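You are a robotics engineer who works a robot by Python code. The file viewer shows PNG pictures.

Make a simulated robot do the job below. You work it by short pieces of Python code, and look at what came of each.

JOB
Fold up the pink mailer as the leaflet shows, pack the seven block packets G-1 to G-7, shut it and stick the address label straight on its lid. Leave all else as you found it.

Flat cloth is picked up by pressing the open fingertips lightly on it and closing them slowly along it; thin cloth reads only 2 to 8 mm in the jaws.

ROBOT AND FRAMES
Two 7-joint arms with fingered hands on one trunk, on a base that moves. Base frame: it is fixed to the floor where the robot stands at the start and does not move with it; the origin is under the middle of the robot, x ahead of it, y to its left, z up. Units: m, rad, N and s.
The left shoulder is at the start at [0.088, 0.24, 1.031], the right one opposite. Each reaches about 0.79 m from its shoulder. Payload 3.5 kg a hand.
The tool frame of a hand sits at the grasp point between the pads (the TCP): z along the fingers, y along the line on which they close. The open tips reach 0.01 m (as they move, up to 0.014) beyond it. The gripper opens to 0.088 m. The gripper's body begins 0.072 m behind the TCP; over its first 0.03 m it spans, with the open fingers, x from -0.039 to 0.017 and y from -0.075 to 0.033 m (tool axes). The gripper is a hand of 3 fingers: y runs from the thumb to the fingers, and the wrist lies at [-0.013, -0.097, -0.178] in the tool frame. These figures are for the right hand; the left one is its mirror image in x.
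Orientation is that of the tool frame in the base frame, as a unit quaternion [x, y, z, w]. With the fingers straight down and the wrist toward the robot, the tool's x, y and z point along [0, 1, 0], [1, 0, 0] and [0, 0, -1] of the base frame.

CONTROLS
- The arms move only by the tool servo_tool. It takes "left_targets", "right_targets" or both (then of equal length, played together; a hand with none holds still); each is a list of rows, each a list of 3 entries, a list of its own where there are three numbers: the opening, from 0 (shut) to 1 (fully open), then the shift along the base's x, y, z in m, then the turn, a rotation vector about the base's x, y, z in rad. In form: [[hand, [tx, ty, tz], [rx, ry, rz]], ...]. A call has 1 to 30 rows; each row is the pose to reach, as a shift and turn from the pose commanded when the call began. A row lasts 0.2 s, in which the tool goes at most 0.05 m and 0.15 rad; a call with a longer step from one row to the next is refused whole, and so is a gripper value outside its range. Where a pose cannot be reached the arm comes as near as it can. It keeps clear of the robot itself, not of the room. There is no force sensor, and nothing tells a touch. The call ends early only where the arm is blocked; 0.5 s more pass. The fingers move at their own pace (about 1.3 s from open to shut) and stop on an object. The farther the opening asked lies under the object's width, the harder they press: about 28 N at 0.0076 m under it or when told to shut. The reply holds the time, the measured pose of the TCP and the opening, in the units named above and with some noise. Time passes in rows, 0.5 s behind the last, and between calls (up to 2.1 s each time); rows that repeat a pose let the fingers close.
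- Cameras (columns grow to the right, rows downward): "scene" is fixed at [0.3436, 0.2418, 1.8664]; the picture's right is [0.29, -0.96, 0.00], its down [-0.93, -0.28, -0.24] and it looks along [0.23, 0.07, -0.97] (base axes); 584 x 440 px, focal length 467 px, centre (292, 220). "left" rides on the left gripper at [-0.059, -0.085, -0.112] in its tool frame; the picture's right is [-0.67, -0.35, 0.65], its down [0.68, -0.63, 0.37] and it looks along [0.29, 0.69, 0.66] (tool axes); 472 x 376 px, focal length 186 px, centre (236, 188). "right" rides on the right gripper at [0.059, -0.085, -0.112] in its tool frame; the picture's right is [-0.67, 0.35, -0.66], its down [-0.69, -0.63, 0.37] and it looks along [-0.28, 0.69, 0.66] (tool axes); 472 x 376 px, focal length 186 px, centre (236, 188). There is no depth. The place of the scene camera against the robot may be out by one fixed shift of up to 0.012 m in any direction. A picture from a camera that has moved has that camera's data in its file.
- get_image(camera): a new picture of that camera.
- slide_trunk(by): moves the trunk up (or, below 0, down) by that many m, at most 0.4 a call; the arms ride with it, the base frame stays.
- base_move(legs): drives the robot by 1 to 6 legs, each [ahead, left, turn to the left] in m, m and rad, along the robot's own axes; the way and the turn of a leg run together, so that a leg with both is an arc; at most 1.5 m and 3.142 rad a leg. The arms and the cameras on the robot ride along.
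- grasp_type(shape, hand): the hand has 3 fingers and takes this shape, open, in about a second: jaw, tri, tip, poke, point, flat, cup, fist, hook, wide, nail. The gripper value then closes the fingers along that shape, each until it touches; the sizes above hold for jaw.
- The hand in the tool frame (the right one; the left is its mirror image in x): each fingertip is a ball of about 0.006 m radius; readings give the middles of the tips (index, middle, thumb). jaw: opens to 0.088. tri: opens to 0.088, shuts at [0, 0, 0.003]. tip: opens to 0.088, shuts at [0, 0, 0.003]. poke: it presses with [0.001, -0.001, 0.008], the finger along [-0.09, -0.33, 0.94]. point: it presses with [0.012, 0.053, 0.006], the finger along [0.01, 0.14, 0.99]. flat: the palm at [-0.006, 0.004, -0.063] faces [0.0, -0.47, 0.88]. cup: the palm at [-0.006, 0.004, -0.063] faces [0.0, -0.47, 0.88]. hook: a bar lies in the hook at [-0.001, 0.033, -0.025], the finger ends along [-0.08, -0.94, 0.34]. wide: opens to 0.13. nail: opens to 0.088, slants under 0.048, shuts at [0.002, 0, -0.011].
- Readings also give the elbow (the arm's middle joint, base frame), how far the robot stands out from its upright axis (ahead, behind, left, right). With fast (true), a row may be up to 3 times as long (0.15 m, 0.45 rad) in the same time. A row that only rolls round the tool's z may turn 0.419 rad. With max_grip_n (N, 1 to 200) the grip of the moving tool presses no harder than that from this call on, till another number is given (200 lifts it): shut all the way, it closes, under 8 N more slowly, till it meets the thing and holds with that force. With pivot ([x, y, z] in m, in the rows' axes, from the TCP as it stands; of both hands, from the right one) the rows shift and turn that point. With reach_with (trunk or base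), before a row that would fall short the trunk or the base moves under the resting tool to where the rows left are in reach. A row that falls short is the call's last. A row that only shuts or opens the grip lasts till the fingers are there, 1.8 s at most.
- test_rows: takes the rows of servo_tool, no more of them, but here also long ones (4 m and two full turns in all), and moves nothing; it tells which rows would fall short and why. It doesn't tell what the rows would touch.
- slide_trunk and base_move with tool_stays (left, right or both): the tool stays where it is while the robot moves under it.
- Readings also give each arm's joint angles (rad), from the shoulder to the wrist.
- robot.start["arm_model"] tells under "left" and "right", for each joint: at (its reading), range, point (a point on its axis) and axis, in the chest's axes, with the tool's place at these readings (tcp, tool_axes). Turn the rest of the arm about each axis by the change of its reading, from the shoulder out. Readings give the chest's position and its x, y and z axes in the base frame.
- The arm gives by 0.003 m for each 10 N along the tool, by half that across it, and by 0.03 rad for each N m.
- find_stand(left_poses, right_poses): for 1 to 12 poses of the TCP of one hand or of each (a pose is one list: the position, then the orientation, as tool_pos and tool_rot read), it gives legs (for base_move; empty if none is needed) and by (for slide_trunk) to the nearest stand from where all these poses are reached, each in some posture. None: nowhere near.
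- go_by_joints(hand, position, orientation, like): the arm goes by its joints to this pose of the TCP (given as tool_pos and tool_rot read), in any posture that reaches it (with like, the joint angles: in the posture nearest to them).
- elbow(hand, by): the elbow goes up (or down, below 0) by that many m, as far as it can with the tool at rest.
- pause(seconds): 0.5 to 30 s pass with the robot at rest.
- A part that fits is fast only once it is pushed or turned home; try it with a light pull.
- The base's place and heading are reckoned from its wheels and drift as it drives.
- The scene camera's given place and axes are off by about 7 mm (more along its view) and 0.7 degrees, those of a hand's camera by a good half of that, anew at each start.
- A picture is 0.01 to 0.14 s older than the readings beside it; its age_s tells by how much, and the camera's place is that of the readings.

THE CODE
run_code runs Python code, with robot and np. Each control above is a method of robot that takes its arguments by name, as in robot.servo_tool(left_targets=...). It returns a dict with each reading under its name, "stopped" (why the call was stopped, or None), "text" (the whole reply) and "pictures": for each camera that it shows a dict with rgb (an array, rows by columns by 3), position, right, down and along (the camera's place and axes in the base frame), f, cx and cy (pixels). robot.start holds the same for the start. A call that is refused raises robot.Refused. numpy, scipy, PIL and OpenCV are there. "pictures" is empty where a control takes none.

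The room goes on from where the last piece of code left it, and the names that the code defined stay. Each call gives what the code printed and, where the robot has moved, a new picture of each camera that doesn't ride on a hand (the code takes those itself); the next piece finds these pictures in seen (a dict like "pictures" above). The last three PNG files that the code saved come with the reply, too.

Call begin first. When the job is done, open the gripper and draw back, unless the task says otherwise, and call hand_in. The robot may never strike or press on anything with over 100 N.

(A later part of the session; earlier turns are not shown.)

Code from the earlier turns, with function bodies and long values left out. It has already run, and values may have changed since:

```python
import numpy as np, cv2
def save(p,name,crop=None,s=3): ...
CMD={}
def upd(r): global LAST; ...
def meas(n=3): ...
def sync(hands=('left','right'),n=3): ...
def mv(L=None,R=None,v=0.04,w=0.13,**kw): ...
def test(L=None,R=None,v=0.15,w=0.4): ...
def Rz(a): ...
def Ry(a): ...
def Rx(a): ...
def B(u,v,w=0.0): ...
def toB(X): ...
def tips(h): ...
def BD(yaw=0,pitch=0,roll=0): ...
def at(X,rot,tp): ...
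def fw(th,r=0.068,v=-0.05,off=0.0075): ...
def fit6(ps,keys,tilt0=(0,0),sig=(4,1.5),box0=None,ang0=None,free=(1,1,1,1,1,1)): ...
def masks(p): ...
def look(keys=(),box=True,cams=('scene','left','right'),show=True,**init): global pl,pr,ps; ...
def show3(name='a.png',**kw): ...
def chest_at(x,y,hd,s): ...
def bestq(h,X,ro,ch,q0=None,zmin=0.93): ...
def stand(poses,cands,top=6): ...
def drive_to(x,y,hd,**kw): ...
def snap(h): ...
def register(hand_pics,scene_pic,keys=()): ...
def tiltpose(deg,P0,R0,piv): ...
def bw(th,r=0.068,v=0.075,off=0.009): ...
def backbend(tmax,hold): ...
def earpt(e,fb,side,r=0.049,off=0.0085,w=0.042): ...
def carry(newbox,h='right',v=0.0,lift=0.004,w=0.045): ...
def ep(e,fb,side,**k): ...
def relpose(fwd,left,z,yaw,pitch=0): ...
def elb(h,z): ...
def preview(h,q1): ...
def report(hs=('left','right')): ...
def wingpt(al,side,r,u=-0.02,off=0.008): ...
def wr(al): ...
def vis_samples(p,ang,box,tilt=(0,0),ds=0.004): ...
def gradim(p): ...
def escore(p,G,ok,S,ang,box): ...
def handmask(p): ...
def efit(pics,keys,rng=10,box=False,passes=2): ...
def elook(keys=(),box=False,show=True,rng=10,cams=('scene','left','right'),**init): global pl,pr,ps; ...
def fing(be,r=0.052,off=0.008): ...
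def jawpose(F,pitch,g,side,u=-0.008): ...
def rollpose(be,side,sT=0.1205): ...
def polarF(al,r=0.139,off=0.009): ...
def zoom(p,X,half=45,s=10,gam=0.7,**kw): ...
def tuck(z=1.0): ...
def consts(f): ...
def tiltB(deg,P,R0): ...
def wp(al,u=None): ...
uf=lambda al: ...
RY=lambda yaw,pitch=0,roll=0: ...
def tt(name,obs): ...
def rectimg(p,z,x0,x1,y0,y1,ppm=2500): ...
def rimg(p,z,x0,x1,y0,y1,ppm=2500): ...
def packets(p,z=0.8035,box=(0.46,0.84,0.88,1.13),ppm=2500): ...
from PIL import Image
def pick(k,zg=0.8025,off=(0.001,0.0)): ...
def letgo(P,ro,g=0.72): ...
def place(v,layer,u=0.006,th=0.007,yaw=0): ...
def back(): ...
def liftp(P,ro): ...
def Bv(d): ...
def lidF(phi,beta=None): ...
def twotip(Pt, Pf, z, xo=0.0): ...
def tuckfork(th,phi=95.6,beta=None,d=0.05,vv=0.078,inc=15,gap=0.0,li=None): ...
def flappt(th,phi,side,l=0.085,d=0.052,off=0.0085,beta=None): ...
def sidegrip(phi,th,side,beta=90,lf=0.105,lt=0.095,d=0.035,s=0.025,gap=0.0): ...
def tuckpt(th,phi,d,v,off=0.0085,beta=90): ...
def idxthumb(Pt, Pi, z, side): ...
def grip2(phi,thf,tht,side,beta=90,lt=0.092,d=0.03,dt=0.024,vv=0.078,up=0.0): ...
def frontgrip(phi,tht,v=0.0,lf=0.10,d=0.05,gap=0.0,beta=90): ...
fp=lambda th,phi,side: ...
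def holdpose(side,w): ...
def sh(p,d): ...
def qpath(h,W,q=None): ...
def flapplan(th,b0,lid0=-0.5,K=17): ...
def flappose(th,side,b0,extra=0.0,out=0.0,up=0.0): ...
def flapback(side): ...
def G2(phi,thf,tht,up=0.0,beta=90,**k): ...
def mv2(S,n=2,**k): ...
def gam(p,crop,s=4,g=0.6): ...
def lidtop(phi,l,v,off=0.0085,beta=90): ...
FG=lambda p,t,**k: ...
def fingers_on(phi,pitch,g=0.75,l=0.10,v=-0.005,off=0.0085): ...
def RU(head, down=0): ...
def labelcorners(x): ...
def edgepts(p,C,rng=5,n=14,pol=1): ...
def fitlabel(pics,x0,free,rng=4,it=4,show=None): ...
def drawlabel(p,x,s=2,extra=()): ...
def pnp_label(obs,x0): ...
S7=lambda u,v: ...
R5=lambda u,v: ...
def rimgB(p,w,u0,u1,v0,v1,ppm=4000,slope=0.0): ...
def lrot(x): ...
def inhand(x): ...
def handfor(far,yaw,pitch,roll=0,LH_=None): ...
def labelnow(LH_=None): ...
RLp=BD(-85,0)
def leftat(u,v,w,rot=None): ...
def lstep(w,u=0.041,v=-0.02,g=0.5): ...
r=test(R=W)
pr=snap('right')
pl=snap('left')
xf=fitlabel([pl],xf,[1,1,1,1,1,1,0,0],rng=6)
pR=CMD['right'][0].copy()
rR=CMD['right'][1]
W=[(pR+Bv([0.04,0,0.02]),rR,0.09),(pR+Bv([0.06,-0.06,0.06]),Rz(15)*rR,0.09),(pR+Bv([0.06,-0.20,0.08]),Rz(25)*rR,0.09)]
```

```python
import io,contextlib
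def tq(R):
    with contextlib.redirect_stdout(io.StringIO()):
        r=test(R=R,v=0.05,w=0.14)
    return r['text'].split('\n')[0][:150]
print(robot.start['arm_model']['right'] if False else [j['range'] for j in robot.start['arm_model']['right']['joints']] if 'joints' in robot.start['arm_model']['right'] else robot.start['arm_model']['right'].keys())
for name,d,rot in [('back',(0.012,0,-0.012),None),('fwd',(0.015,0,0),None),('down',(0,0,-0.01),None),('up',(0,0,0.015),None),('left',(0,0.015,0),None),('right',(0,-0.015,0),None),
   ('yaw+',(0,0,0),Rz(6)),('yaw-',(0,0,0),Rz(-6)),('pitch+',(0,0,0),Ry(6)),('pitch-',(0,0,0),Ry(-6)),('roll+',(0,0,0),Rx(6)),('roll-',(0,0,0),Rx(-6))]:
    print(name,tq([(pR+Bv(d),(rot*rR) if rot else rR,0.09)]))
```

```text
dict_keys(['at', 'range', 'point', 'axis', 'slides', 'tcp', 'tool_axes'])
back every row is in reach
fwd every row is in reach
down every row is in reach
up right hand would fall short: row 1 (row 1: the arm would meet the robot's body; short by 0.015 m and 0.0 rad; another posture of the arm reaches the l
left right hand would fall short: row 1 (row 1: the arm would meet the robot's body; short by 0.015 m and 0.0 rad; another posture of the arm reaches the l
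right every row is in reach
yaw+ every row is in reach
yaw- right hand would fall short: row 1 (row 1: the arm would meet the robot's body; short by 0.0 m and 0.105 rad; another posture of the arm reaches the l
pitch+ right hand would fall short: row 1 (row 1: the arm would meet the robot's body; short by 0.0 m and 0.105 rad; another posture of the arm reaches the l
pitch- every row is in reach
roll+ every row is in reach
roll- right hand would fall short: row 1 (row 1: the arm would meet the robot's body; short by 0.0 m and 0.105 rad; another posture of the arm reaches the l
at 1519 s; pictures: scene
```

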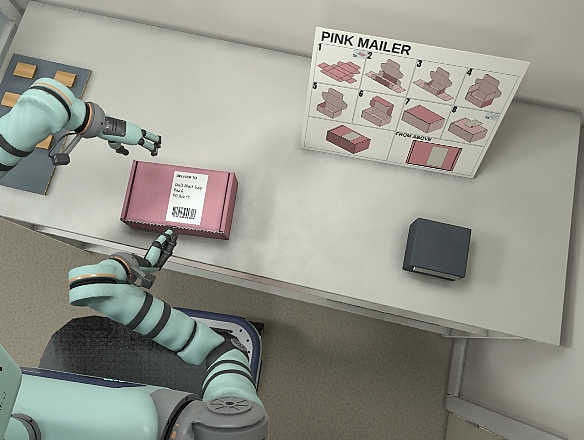

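```python
W=[(pR+Bv([0.005,-0.03,0.0]),Rz(12)*rR,0.09),(pR+Bv([0.02,-0.07,0.02]),Rz(24)*rR,0.09),(pR+Bv([0.04,-0.14,0.05]),Rz(32)*rR,0.09),(pR+Bv([0.04,-0.22,0.07]),Rz(32)*rR,0.09)]
t=tq(W); print(t)
if 'every row' in t:
    mv(R=W,v=0.03,w=0.1)
    print(toB(CMD['right'][0]),LAST['right_joint angles'],LAST['right_elbow'])
```

```text
right hand would fall short: row 7, 8 (row 7: joint 4 at its end (1 is at the shoulder); short by 0.036 m and 0.0 rad; another posture of the arm reac
at 1519 s; pictures: scene
```

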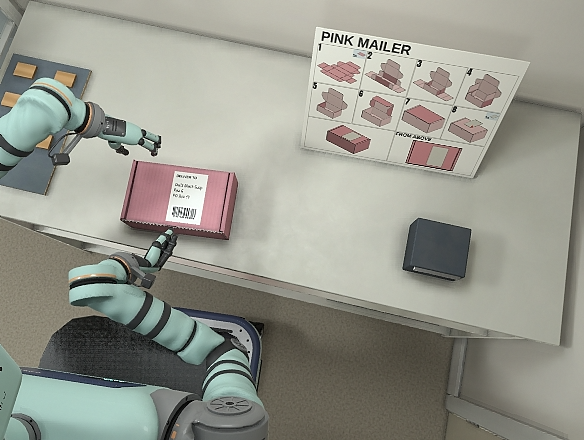

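```python
W=[(pR+Bv([0.005,-0.03,0.0]),Rz(12)*rR,0.09),(pR+Bv([0.03,-0.07,0.025]),Rz(22)*rR,0.09),(pR+Bv([0.08,-0.14,0.05]),Rz(26)*rR,0.09),(pR+Bv([0.11,-0.20,0.07]),Rz(26)*rR,0.09)]
t=tq(W); print(t)
if 'every row' in t:
    mv(R=W,v=0.03,w=0.1)
    print(toB(CMD['right'][0]),LAST['right_joint angles'],LAST['right_elbow'])
```

```text
every row is in reach
right err mm [-1.1  0.6 -0.3] rot [-0.001  0.001 -0.001] w 0.0087 q [ 0.5  0.9 -0.5  2.3  1.1 -2.  -1.6] el [0.35 0.09 1.02]
[ 0.01367587 -0.21430774  0.1921    ] [0.503, 0.866, -0.513, 2.337, 1.147, -2.002, -1.644] [0.3514, 0.0907, 1.0177]
at 1523 s; pictures: scene
```

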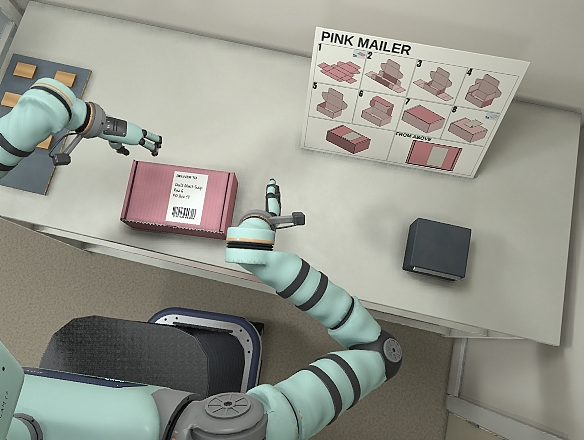

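```python
def press(u,v=-0.0218,g=0.5,pre=0.0035,hold=4):
    wc=0.0855+0.032*u
    mv(L=[(leftat(u,v,0.104),RLp,g),(leftat(u,v,0.104),RLp,g,2),(leftat(u,v,wc+0.003),RLp,g,2),(leftat(u,v,wc-pre),RLp,g,4),(leftat(u,v,wc-pre),RLp,g,hold)],v=0.03,quiet=True)
    m=meas(3)
    print('u',u,'lag mm',np.round((m['left'][0]-CMD['left'][0])*1000,1),'tips w',np.round([toB(m['left'][0]+m['left'][1].apply(t))[2] for t in tips('left')],4))
    p=snap('left')
    mv(L=[(leftat(u,v,wc+0.002),RLp,g,2),(leftat(u,v,0.104),RLp,g,2)],v=0.03,quiet=True)
    return p
print(tq if False else '')
test(L=[(leftat(0.02,-0.0218,0.13),RLp,0.5),(leftat(-0.049,-0.0218,0.08),RLp,0.5)])
mv(L=[(leftat(0.018,-0.0218,0.135),RLp,0.5)],v=0.03,quiet=True)
p1=press(0.018); p2=press(-0.005); p3=press(-0.028)
save(p2,'a.png',s=2); save(p3,'b.png',s=2)
```

```text
2 rows: every row is in reach
left fingertips at the last pose, as now bent (base frame): [[0.519, 0.504, 0.863], [0.534, 0.507, 0.863], [0.51, 0.56, 0.863]]
u 0.018 lag mm [-0.2 -0.3  4.8] tips w [0.0875 0.0872 0.0881]
u -0.005 lag mm [ 0.2 -1.3  4. ] tips w [0.0859 0.0856 0.0868]
u -0.028 lag mm [-0.2  0.   4.5] tips w [0.0856 0.0862 0.0858]
at 1542 s; pictures: scene, a.png, b.png
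```

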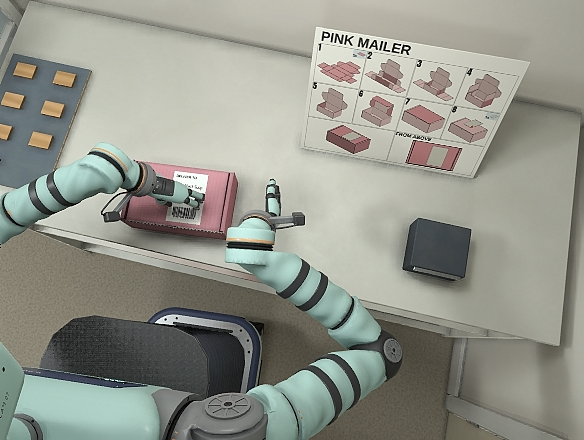

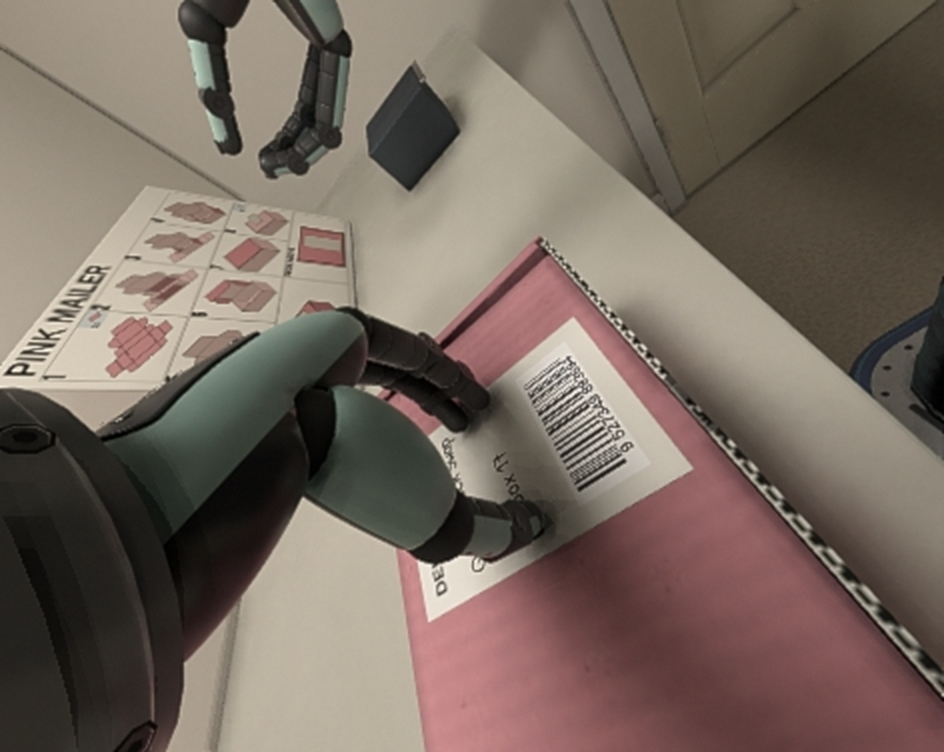

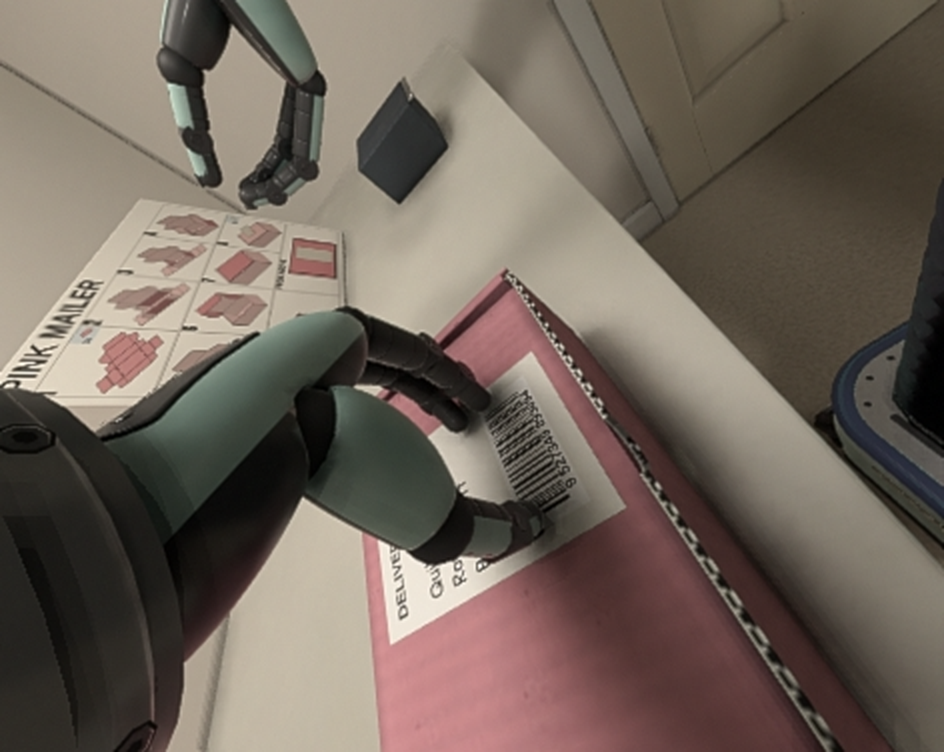

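```python
p4=press(-0.050,pre=0.003)
mv(L=[(leftat(-0.04,-0.0218,0.11),RLp,0.15),(leftat(-0.04,-0.0218,0.11),RLp,0.15,3)],v=0.03,quiet=True)
p5=press(-0.04,g=0.15,pre=0.003); p6=press(-0.006,g=0.15,pre=0.0035,hold=8); p7=press(0.034,g=0.15,pre=0.003)
mv(L=[(leftat(0.034,-0.0218,0.13),RLp,0.5),(B(0.06,0.07,0.17),BD(-80,0),0.5)],v=0.03)
robot.pause(seconds=0.6)
pl=snap('left')
xg=fitlabel([pl],xf,[1,1,1,1,1,1,0,0],rng=6); print(np.round([toB(c) for c in labelcorners(xg)],4).tolist())
save(p4,'a.png',s=2); save(pl,'b.png',s=2.4)
Image.fromarray(rimgB(pl,0.082,-0.10,0.10,-0.13,0.13,4000,0.028)).save('c.png')
```

```text
u -0.05 lag mm [-0.6 -0.6  2.7] tips w [0.0844 0.0837 0.0837]
u -0.04 lag mm [-0.   0.7  3.4] tips w [0.0842 0.0851 0.0843]
u -0.006 lag mm [-0.5 -0.3  3.7] tips w [0.0851 0.0861 0.0857]
u 0.034 lag mm [1.  0.  3.8] tips w [0.0868 0.0865 0.0868]
left err mm [ 0.4  0.6 -0.9] rot [ 0.003 -0.004 -0.004] w 0.0418 q [ 1.   0.6 -0.6  1.5  1.8 -1.6 -0.1] el [0.36 0.9  1.06]
label [ 0.5605  0.539   0.8636  9.2218 -2.0418  0.1553  0.114   0.0763] n [56] rms 0.06
[[-0.0597, -0.0602, 0.0779], [0.0542, -0.0597, 0.082], [0.0539, 0.0165, 0.0822], [-0.06, 0.0161, 0.0781]]
at 1569 s; pictures: scene, a.png, b.png, c.png
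```

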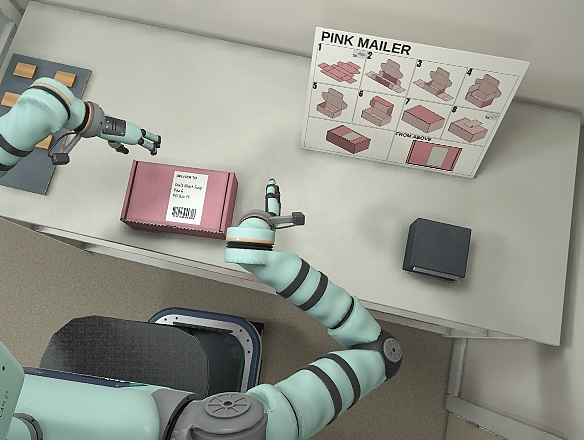

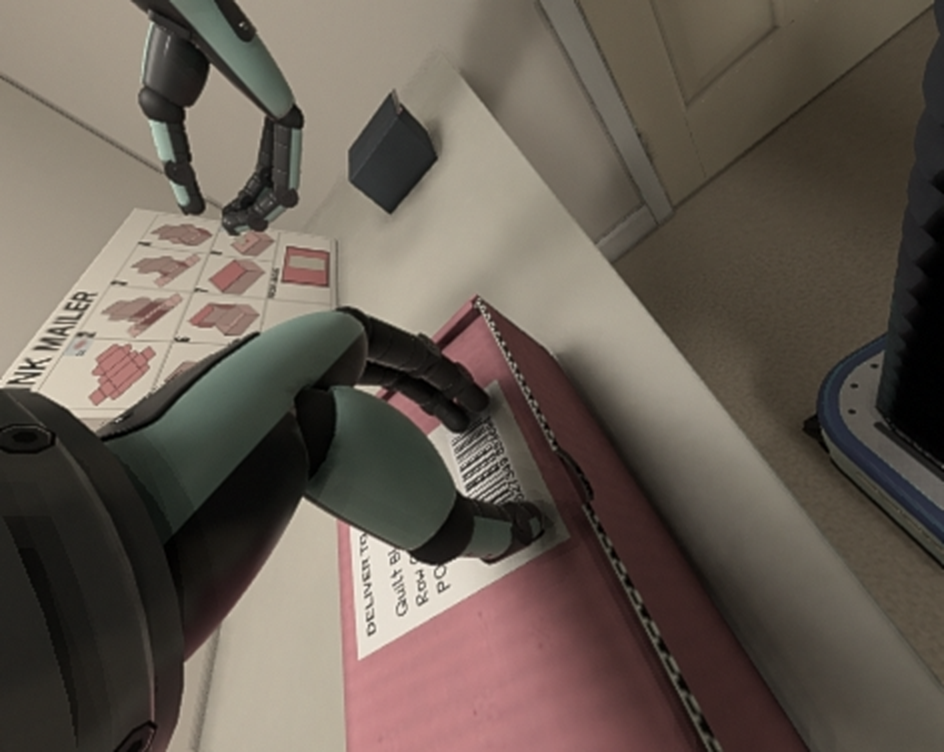

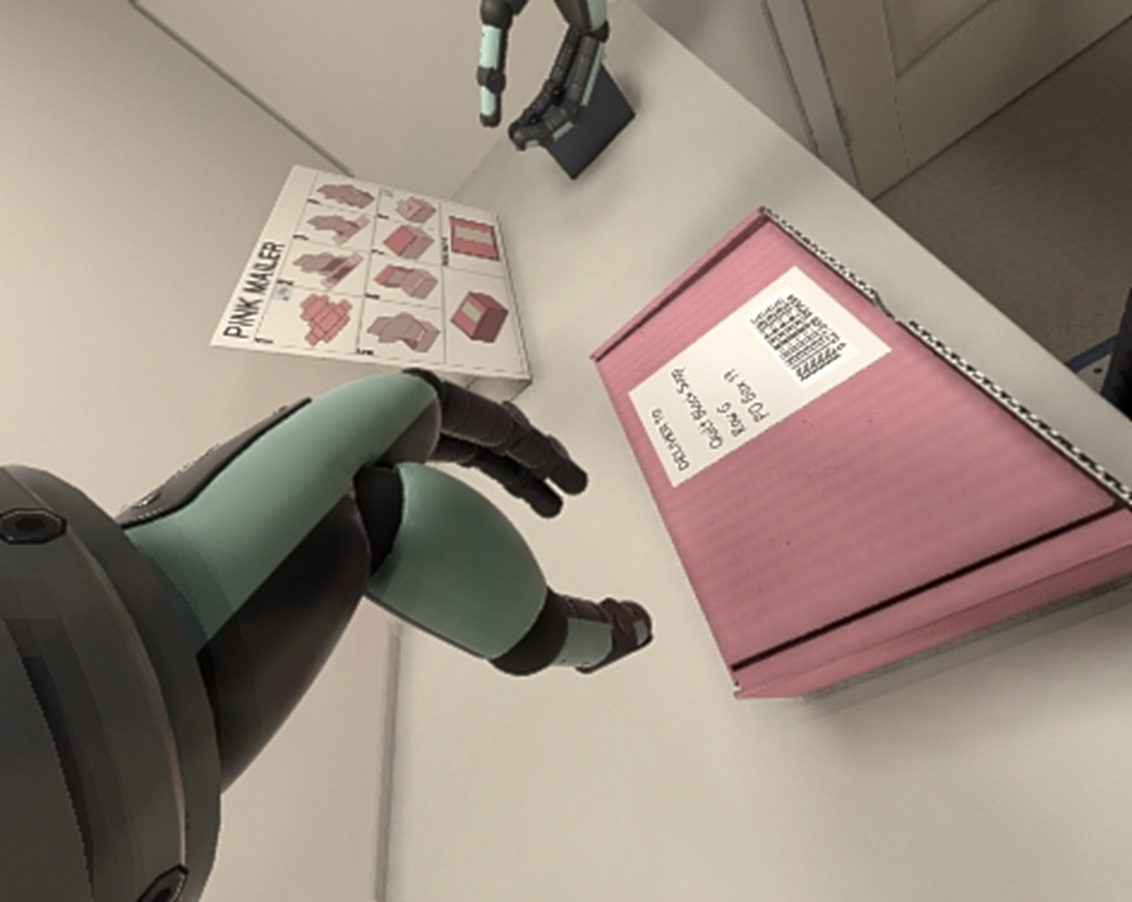

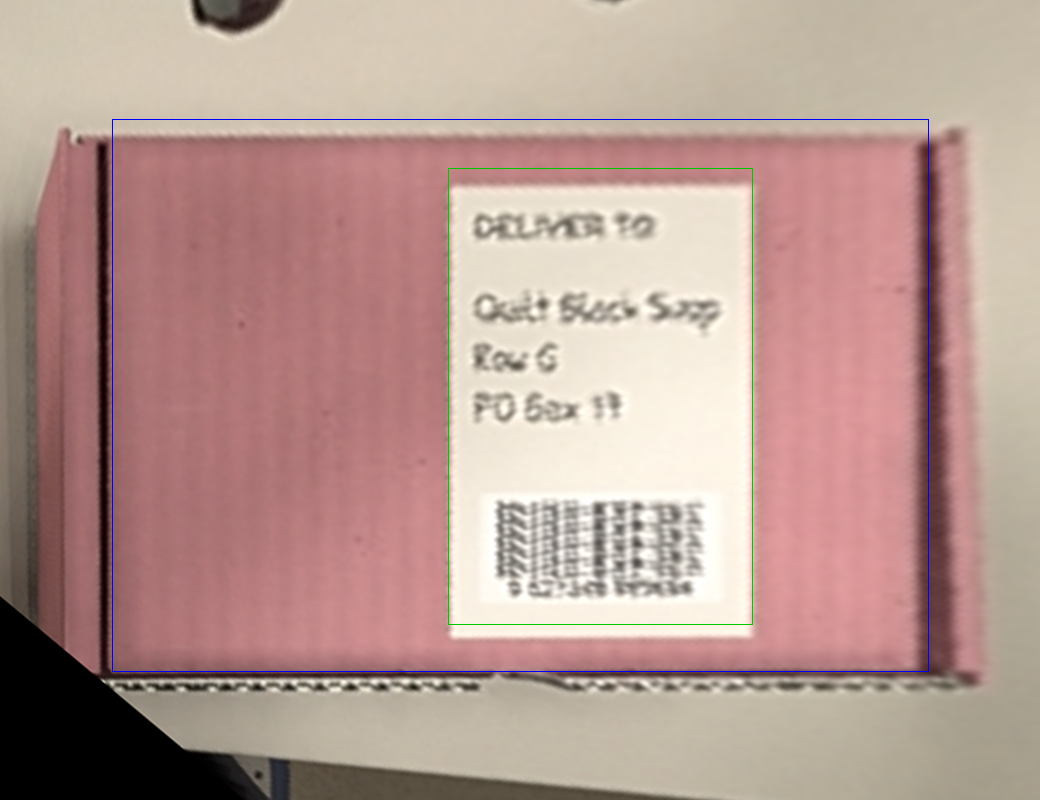

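```python
u=-0.005; wc=0.0860+0.032*u
mv(L=[(leftat(u,-0.0248,0.135),RLp,0.4),(leftat(u,-0.0248,0.10),RLp,0.4,3),(leftat(u,-0.0248,wc+0.003),RLp,0.4,2),(leftat(u,-0.0248,wc-0.0015),RLp,0.4,4)],v=0.03,quiet=True)
m=meas(3); print('lag',np.round(Rz(-9).apply(m['left'][0]-CMD['left'][0])*1000,1))
pa=snap('left')
mv(L=[(leftat(u,-0.0178,wc-0.0015),RLp,0.4,7)],v=0.03,quiet=True)
m=meas(3); print('lag',np.round(Rz(-9).apply(m['left'][0]-CMD['left'][0])*1000,1))
pb=snap('left')
mv(L=[(leftat(u,-0.0178,wc+0.002),RLp,0.4,2),(leftat(u,-0.0178,0.13),RLp,0.4),(B(0.06,0.07,0.17),BD(-80,0),0.5)],v=0.03)
robot.pause(seconds=0.6)
pl2=snap('left')
xk=fitlabel([pl2],xg,[1,1,1,1,1,1,0,0],rng=8); print(np.round([toB(c) for c in labelcorners(xk)],4).tolist())
Image.fromarray(np.hstack([rimgB(q,0.080,-0.09,0.09,-0.13,0.08,3000,0.032) for q in (pa,pb)])).save('a.png')
Image.fromarray(np.vstack([rimgB(q,0.082,-0.085,0.085,-0.13,0.13,3500,0.028) for q in (pl,pl2)])).save('c.png')
```

```text
lag [ 0.3 -0.6  0.2]
lag [-1.  -0.8  1.2]
left err mm [-2.1  0.7 -1. ] rot [ 0.    -0.002 -0.002] w 0.0425 q [ 1.   0.6 -0.6  1.5  1.8 -1.6 -0.1] el [0.36 0.89 1.06]
label [ 0.5618  0.5376  0.8633  9.1347 -1.8483  0.1651  0.114   0.0763] n [56] rms 0.06
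[[-0.0587, -0.0617, 0.0779], [0.0552, -0.0614, 0.0815], [0.055, 0.0149, 0.0818], [-0.0589, 0.0146, 0.0781]]
at 1580 s; pictures: scene, a.png, c.png
```

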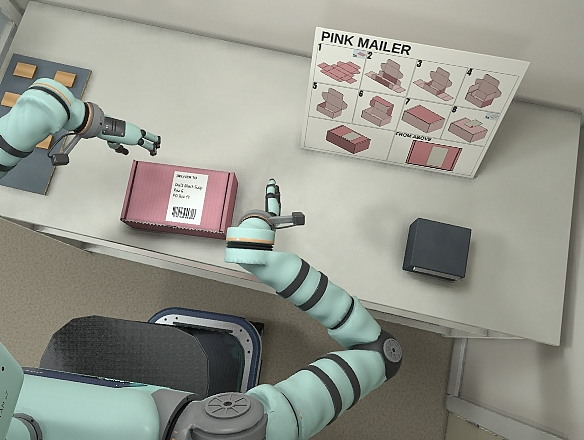

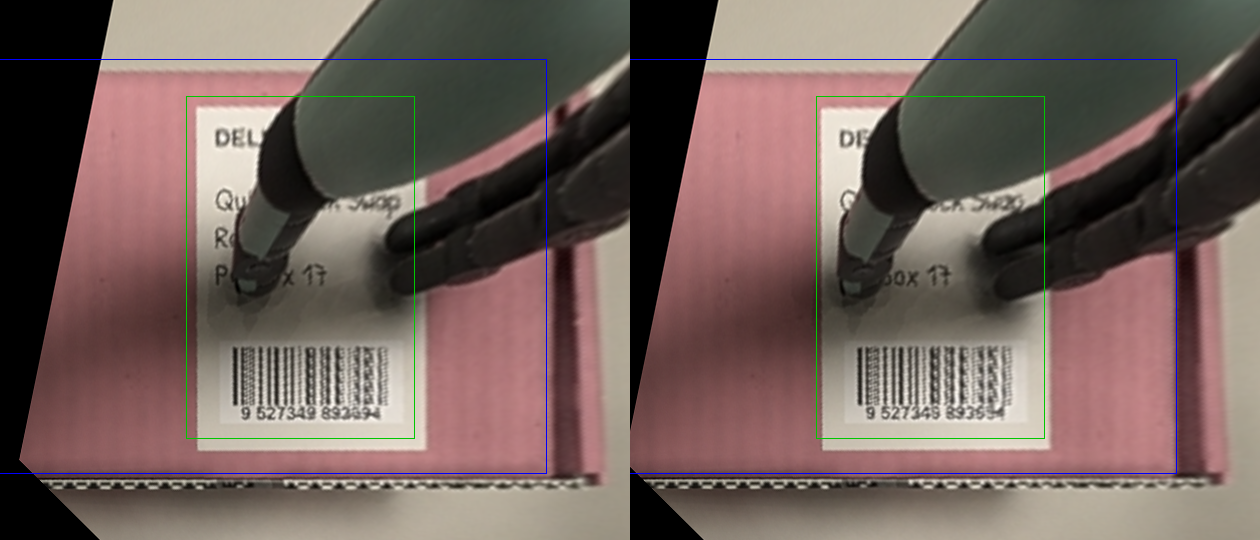

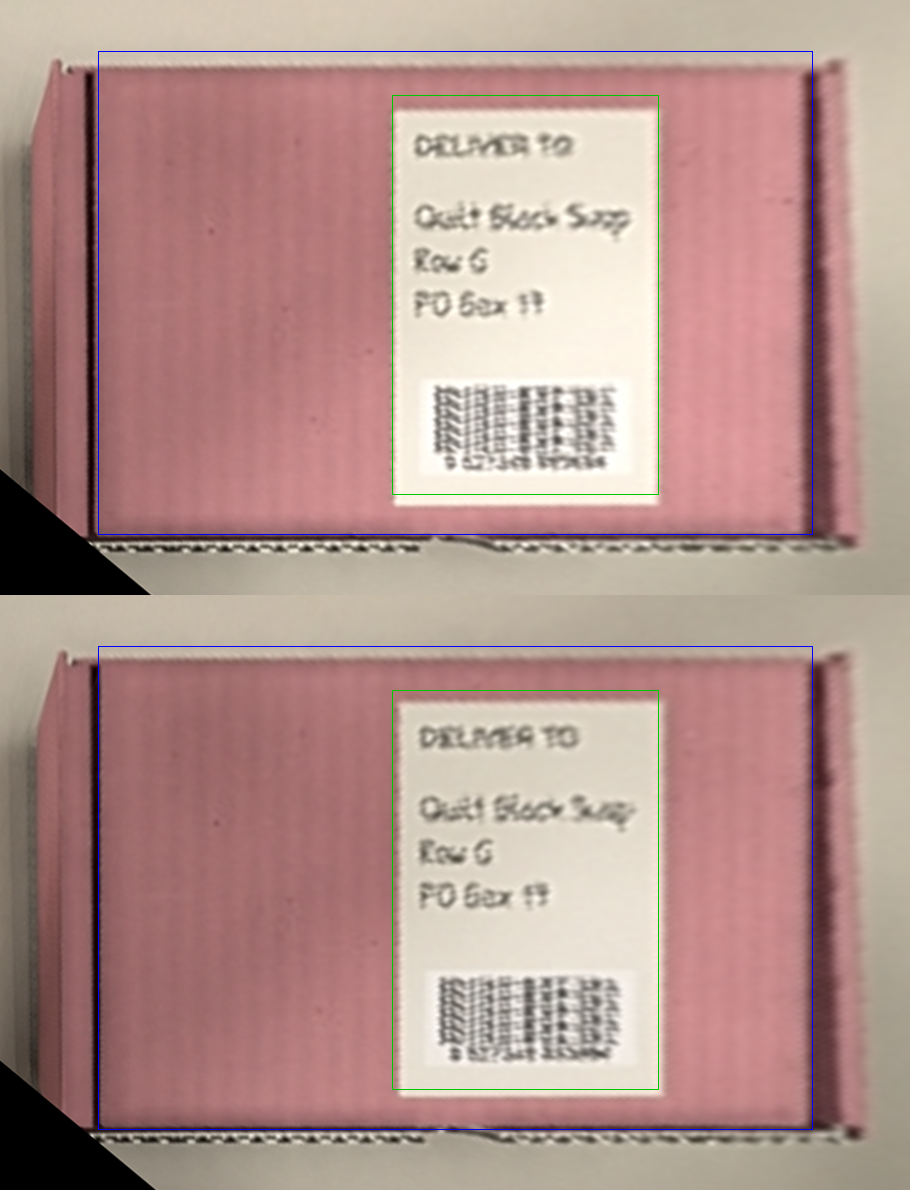

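```python
pR=CMD['right'][0].copy(); rR=CMD['right'][1]
WL=[(B(-0.02,0.10,0.19),BD(-80,0),1.0),(B(-0.085,0.09,0.16),BD(-70,0),1.0)]
WR=[(pR+Bv([0.0,-0.06,0.04]),rR,1.0),(pR+Bv([0.0,-0.10,0.06]),rR,1.0)]
with contextlib.redirect_stdout(io.StringIO()):
    tl_=test(L=WL,v=0.05,w=0.14)['text']; tr_=test(R=WR,v=0.05,w=0.14)['text']
print(tl_); print(tr_)
if 'every row' in tr_: mv(R=WR,v=0.03)
if 'every row' in tl_: mv(L=WL,v=0.03)
robot.pause(seconds=0.8)
pl=snap('left'); save(pl,'a.png',s=2.4)
```

```text
every row is in reach
left fingertips at the last pose, as now bent (base frame): [[0.47, 0.61, 0.94], [0.484, 0.617, 0.94], [0.448, 0.661, 0.941]]
every row is in reach
right fingertips at the last pose, as now bent (base frame): [[0.623, 0.247, 1.026], [0.619, 0.261, 1.024], [0.625, 0.255, 1.046]]
right err mm [-2.2  0.1 -0.1] rot [0.002 0.001 0.001] w 0.085 q [ 0.3  1.2 -0.1  2.3  1.4 -1.8 -1.9] el [0.31 0.02 1.08]
left err mm [-1.3 -0.9  0.6] rot [ 0.001 -0.004 -0.003] w 0.0872 q [ 0.7  0.8 -0.7  2.2  1.6 -1.5  0.5] el [0.27 0.95 1.03]
at 1584 s; pictures: scene, a.png
```

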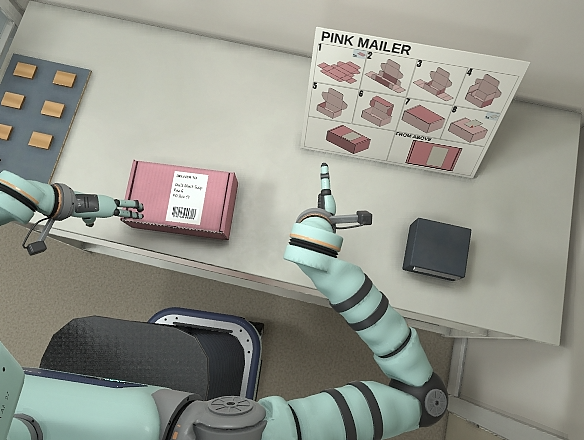

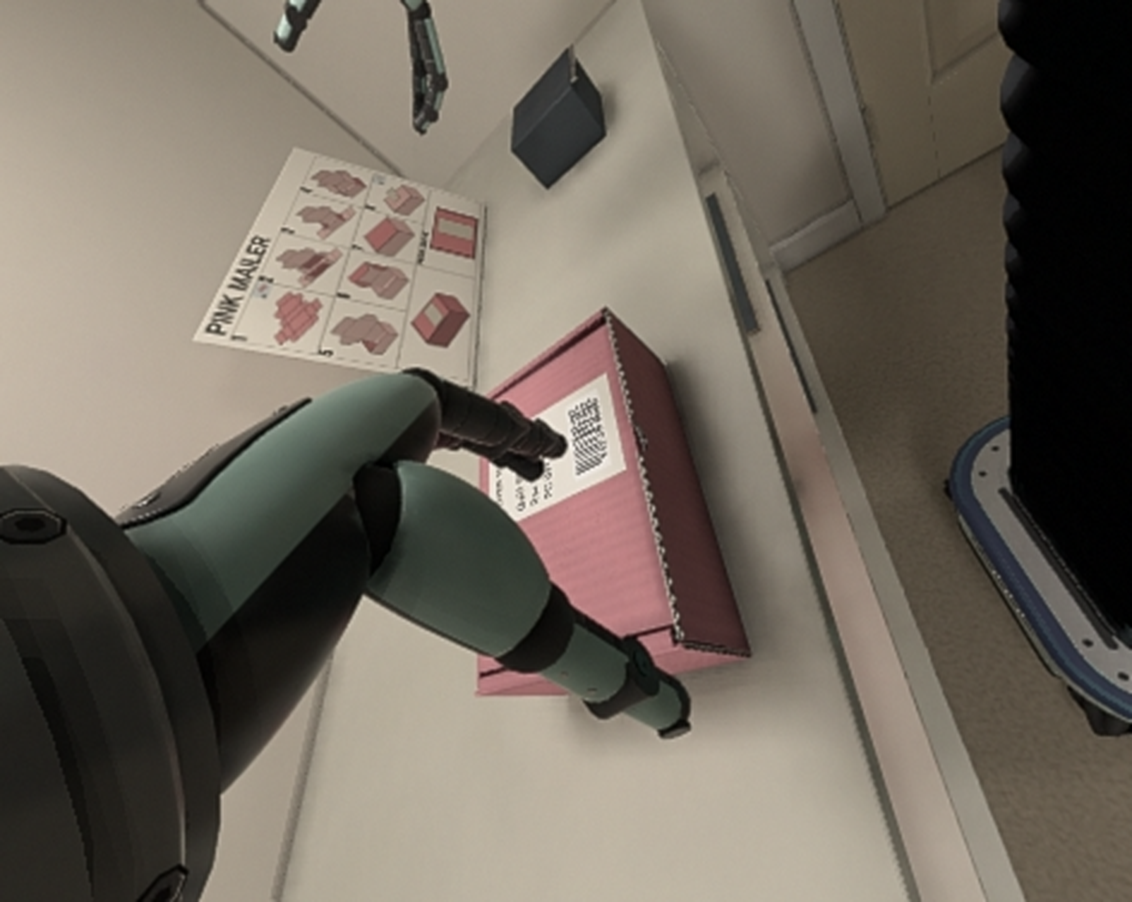

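```python
WL=[(B(-0.06,0.13,0.22),BD(-60,0),1.0),(B(-0.04,0.20,0.27),BD(-50,0),1.0)]
with contextlib.redirect_stdout(io.StringIO()):
    tl_=test(L=WL,v=0.05,w=0.14)['text']
print(tl_)
if 'every row' in tl_: mv(L=WL,v=0.03)
upd(robot.pause(seconds=8))
ps=snap('scene'); save(ps,'b.png',s=2)
save(robot.start['pictures']['scene'],'a.png',s=2)
pl=snap('left'); save(pl,'c.png',s=2)
print(LAST['left_grip_width'],LAST['right_grip_width'],LAST['left_tool_pos'],LAST['right_tool_pos'])
```

```text
every row is in reach
left fingertips at the last pose, as now bent (base frame): [[0.522, 0.717, 1.05], [0.532, 0.728, 1.049], [0.45, 0.786, 1.052]]
left err mm [-1.6 -0.2 -1.3] rot [ 0.001  0.003 -0.004] w 0.0872 q [ 0.8  1.2 -0.4  2.2  1.9 -1.6  0.7] el [0.24 1.02 1.12]
0.0872 0.0802 [0.4878, 0.752, 1.0521] [0.6206, 0.2525, 1.0362]
at 1598 s; pictures: scene, b.png, a.png, c.png
```

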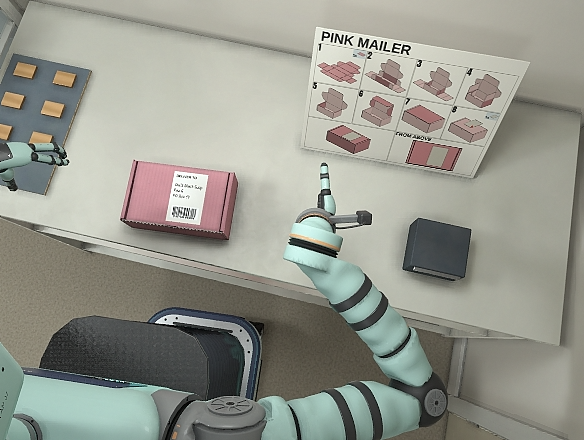

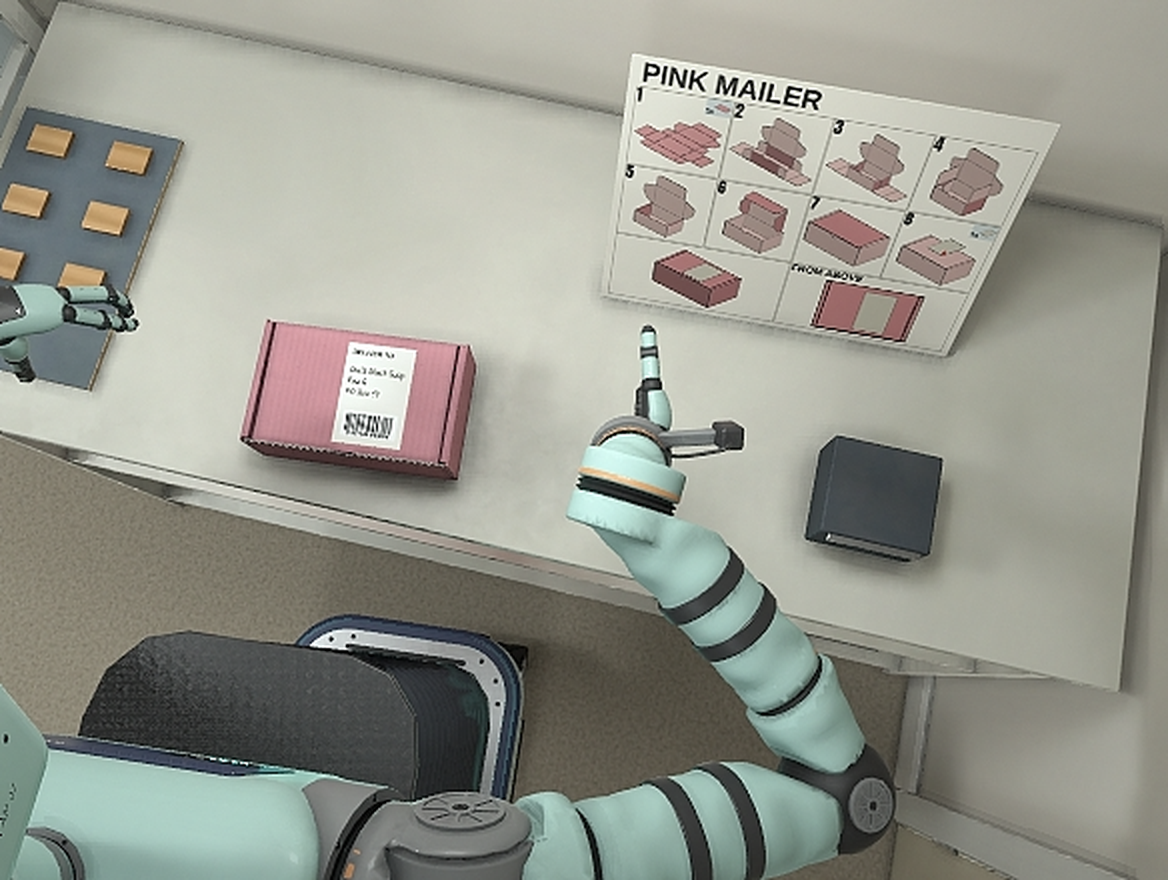

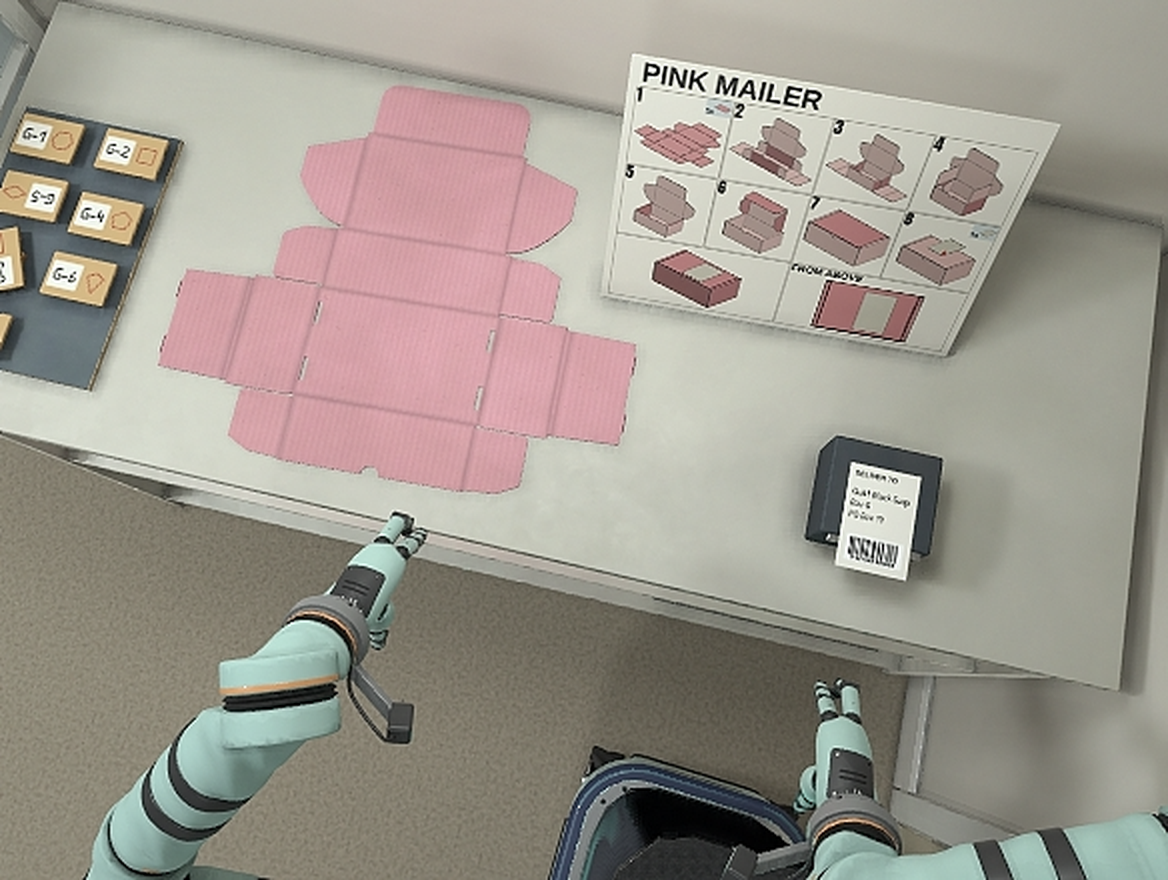

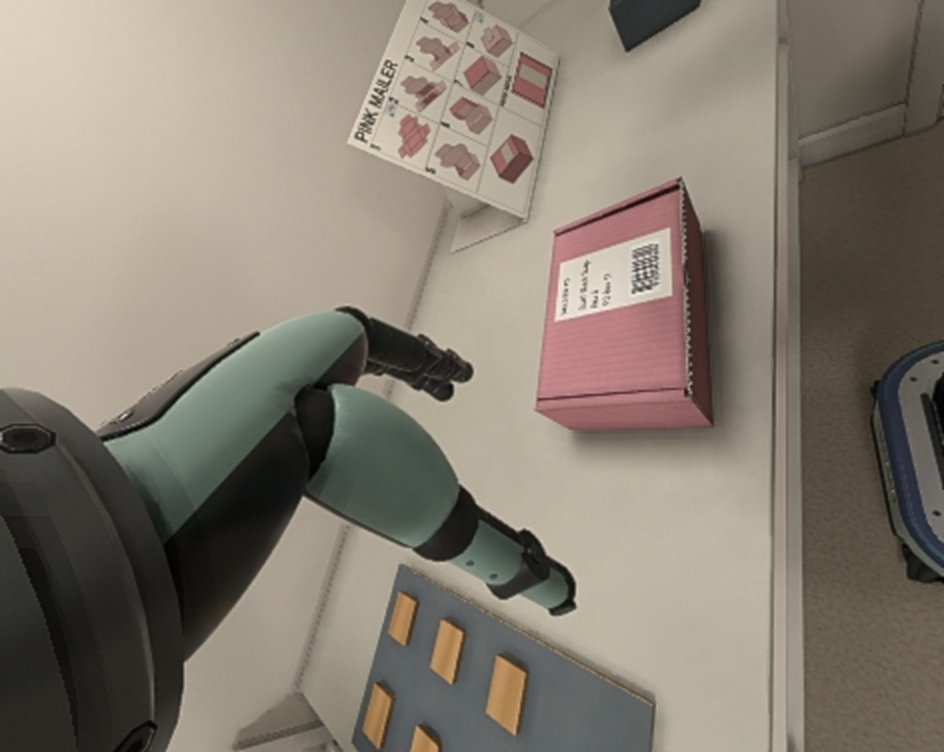

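Request:
hand_in()

```text
Handed in.
```

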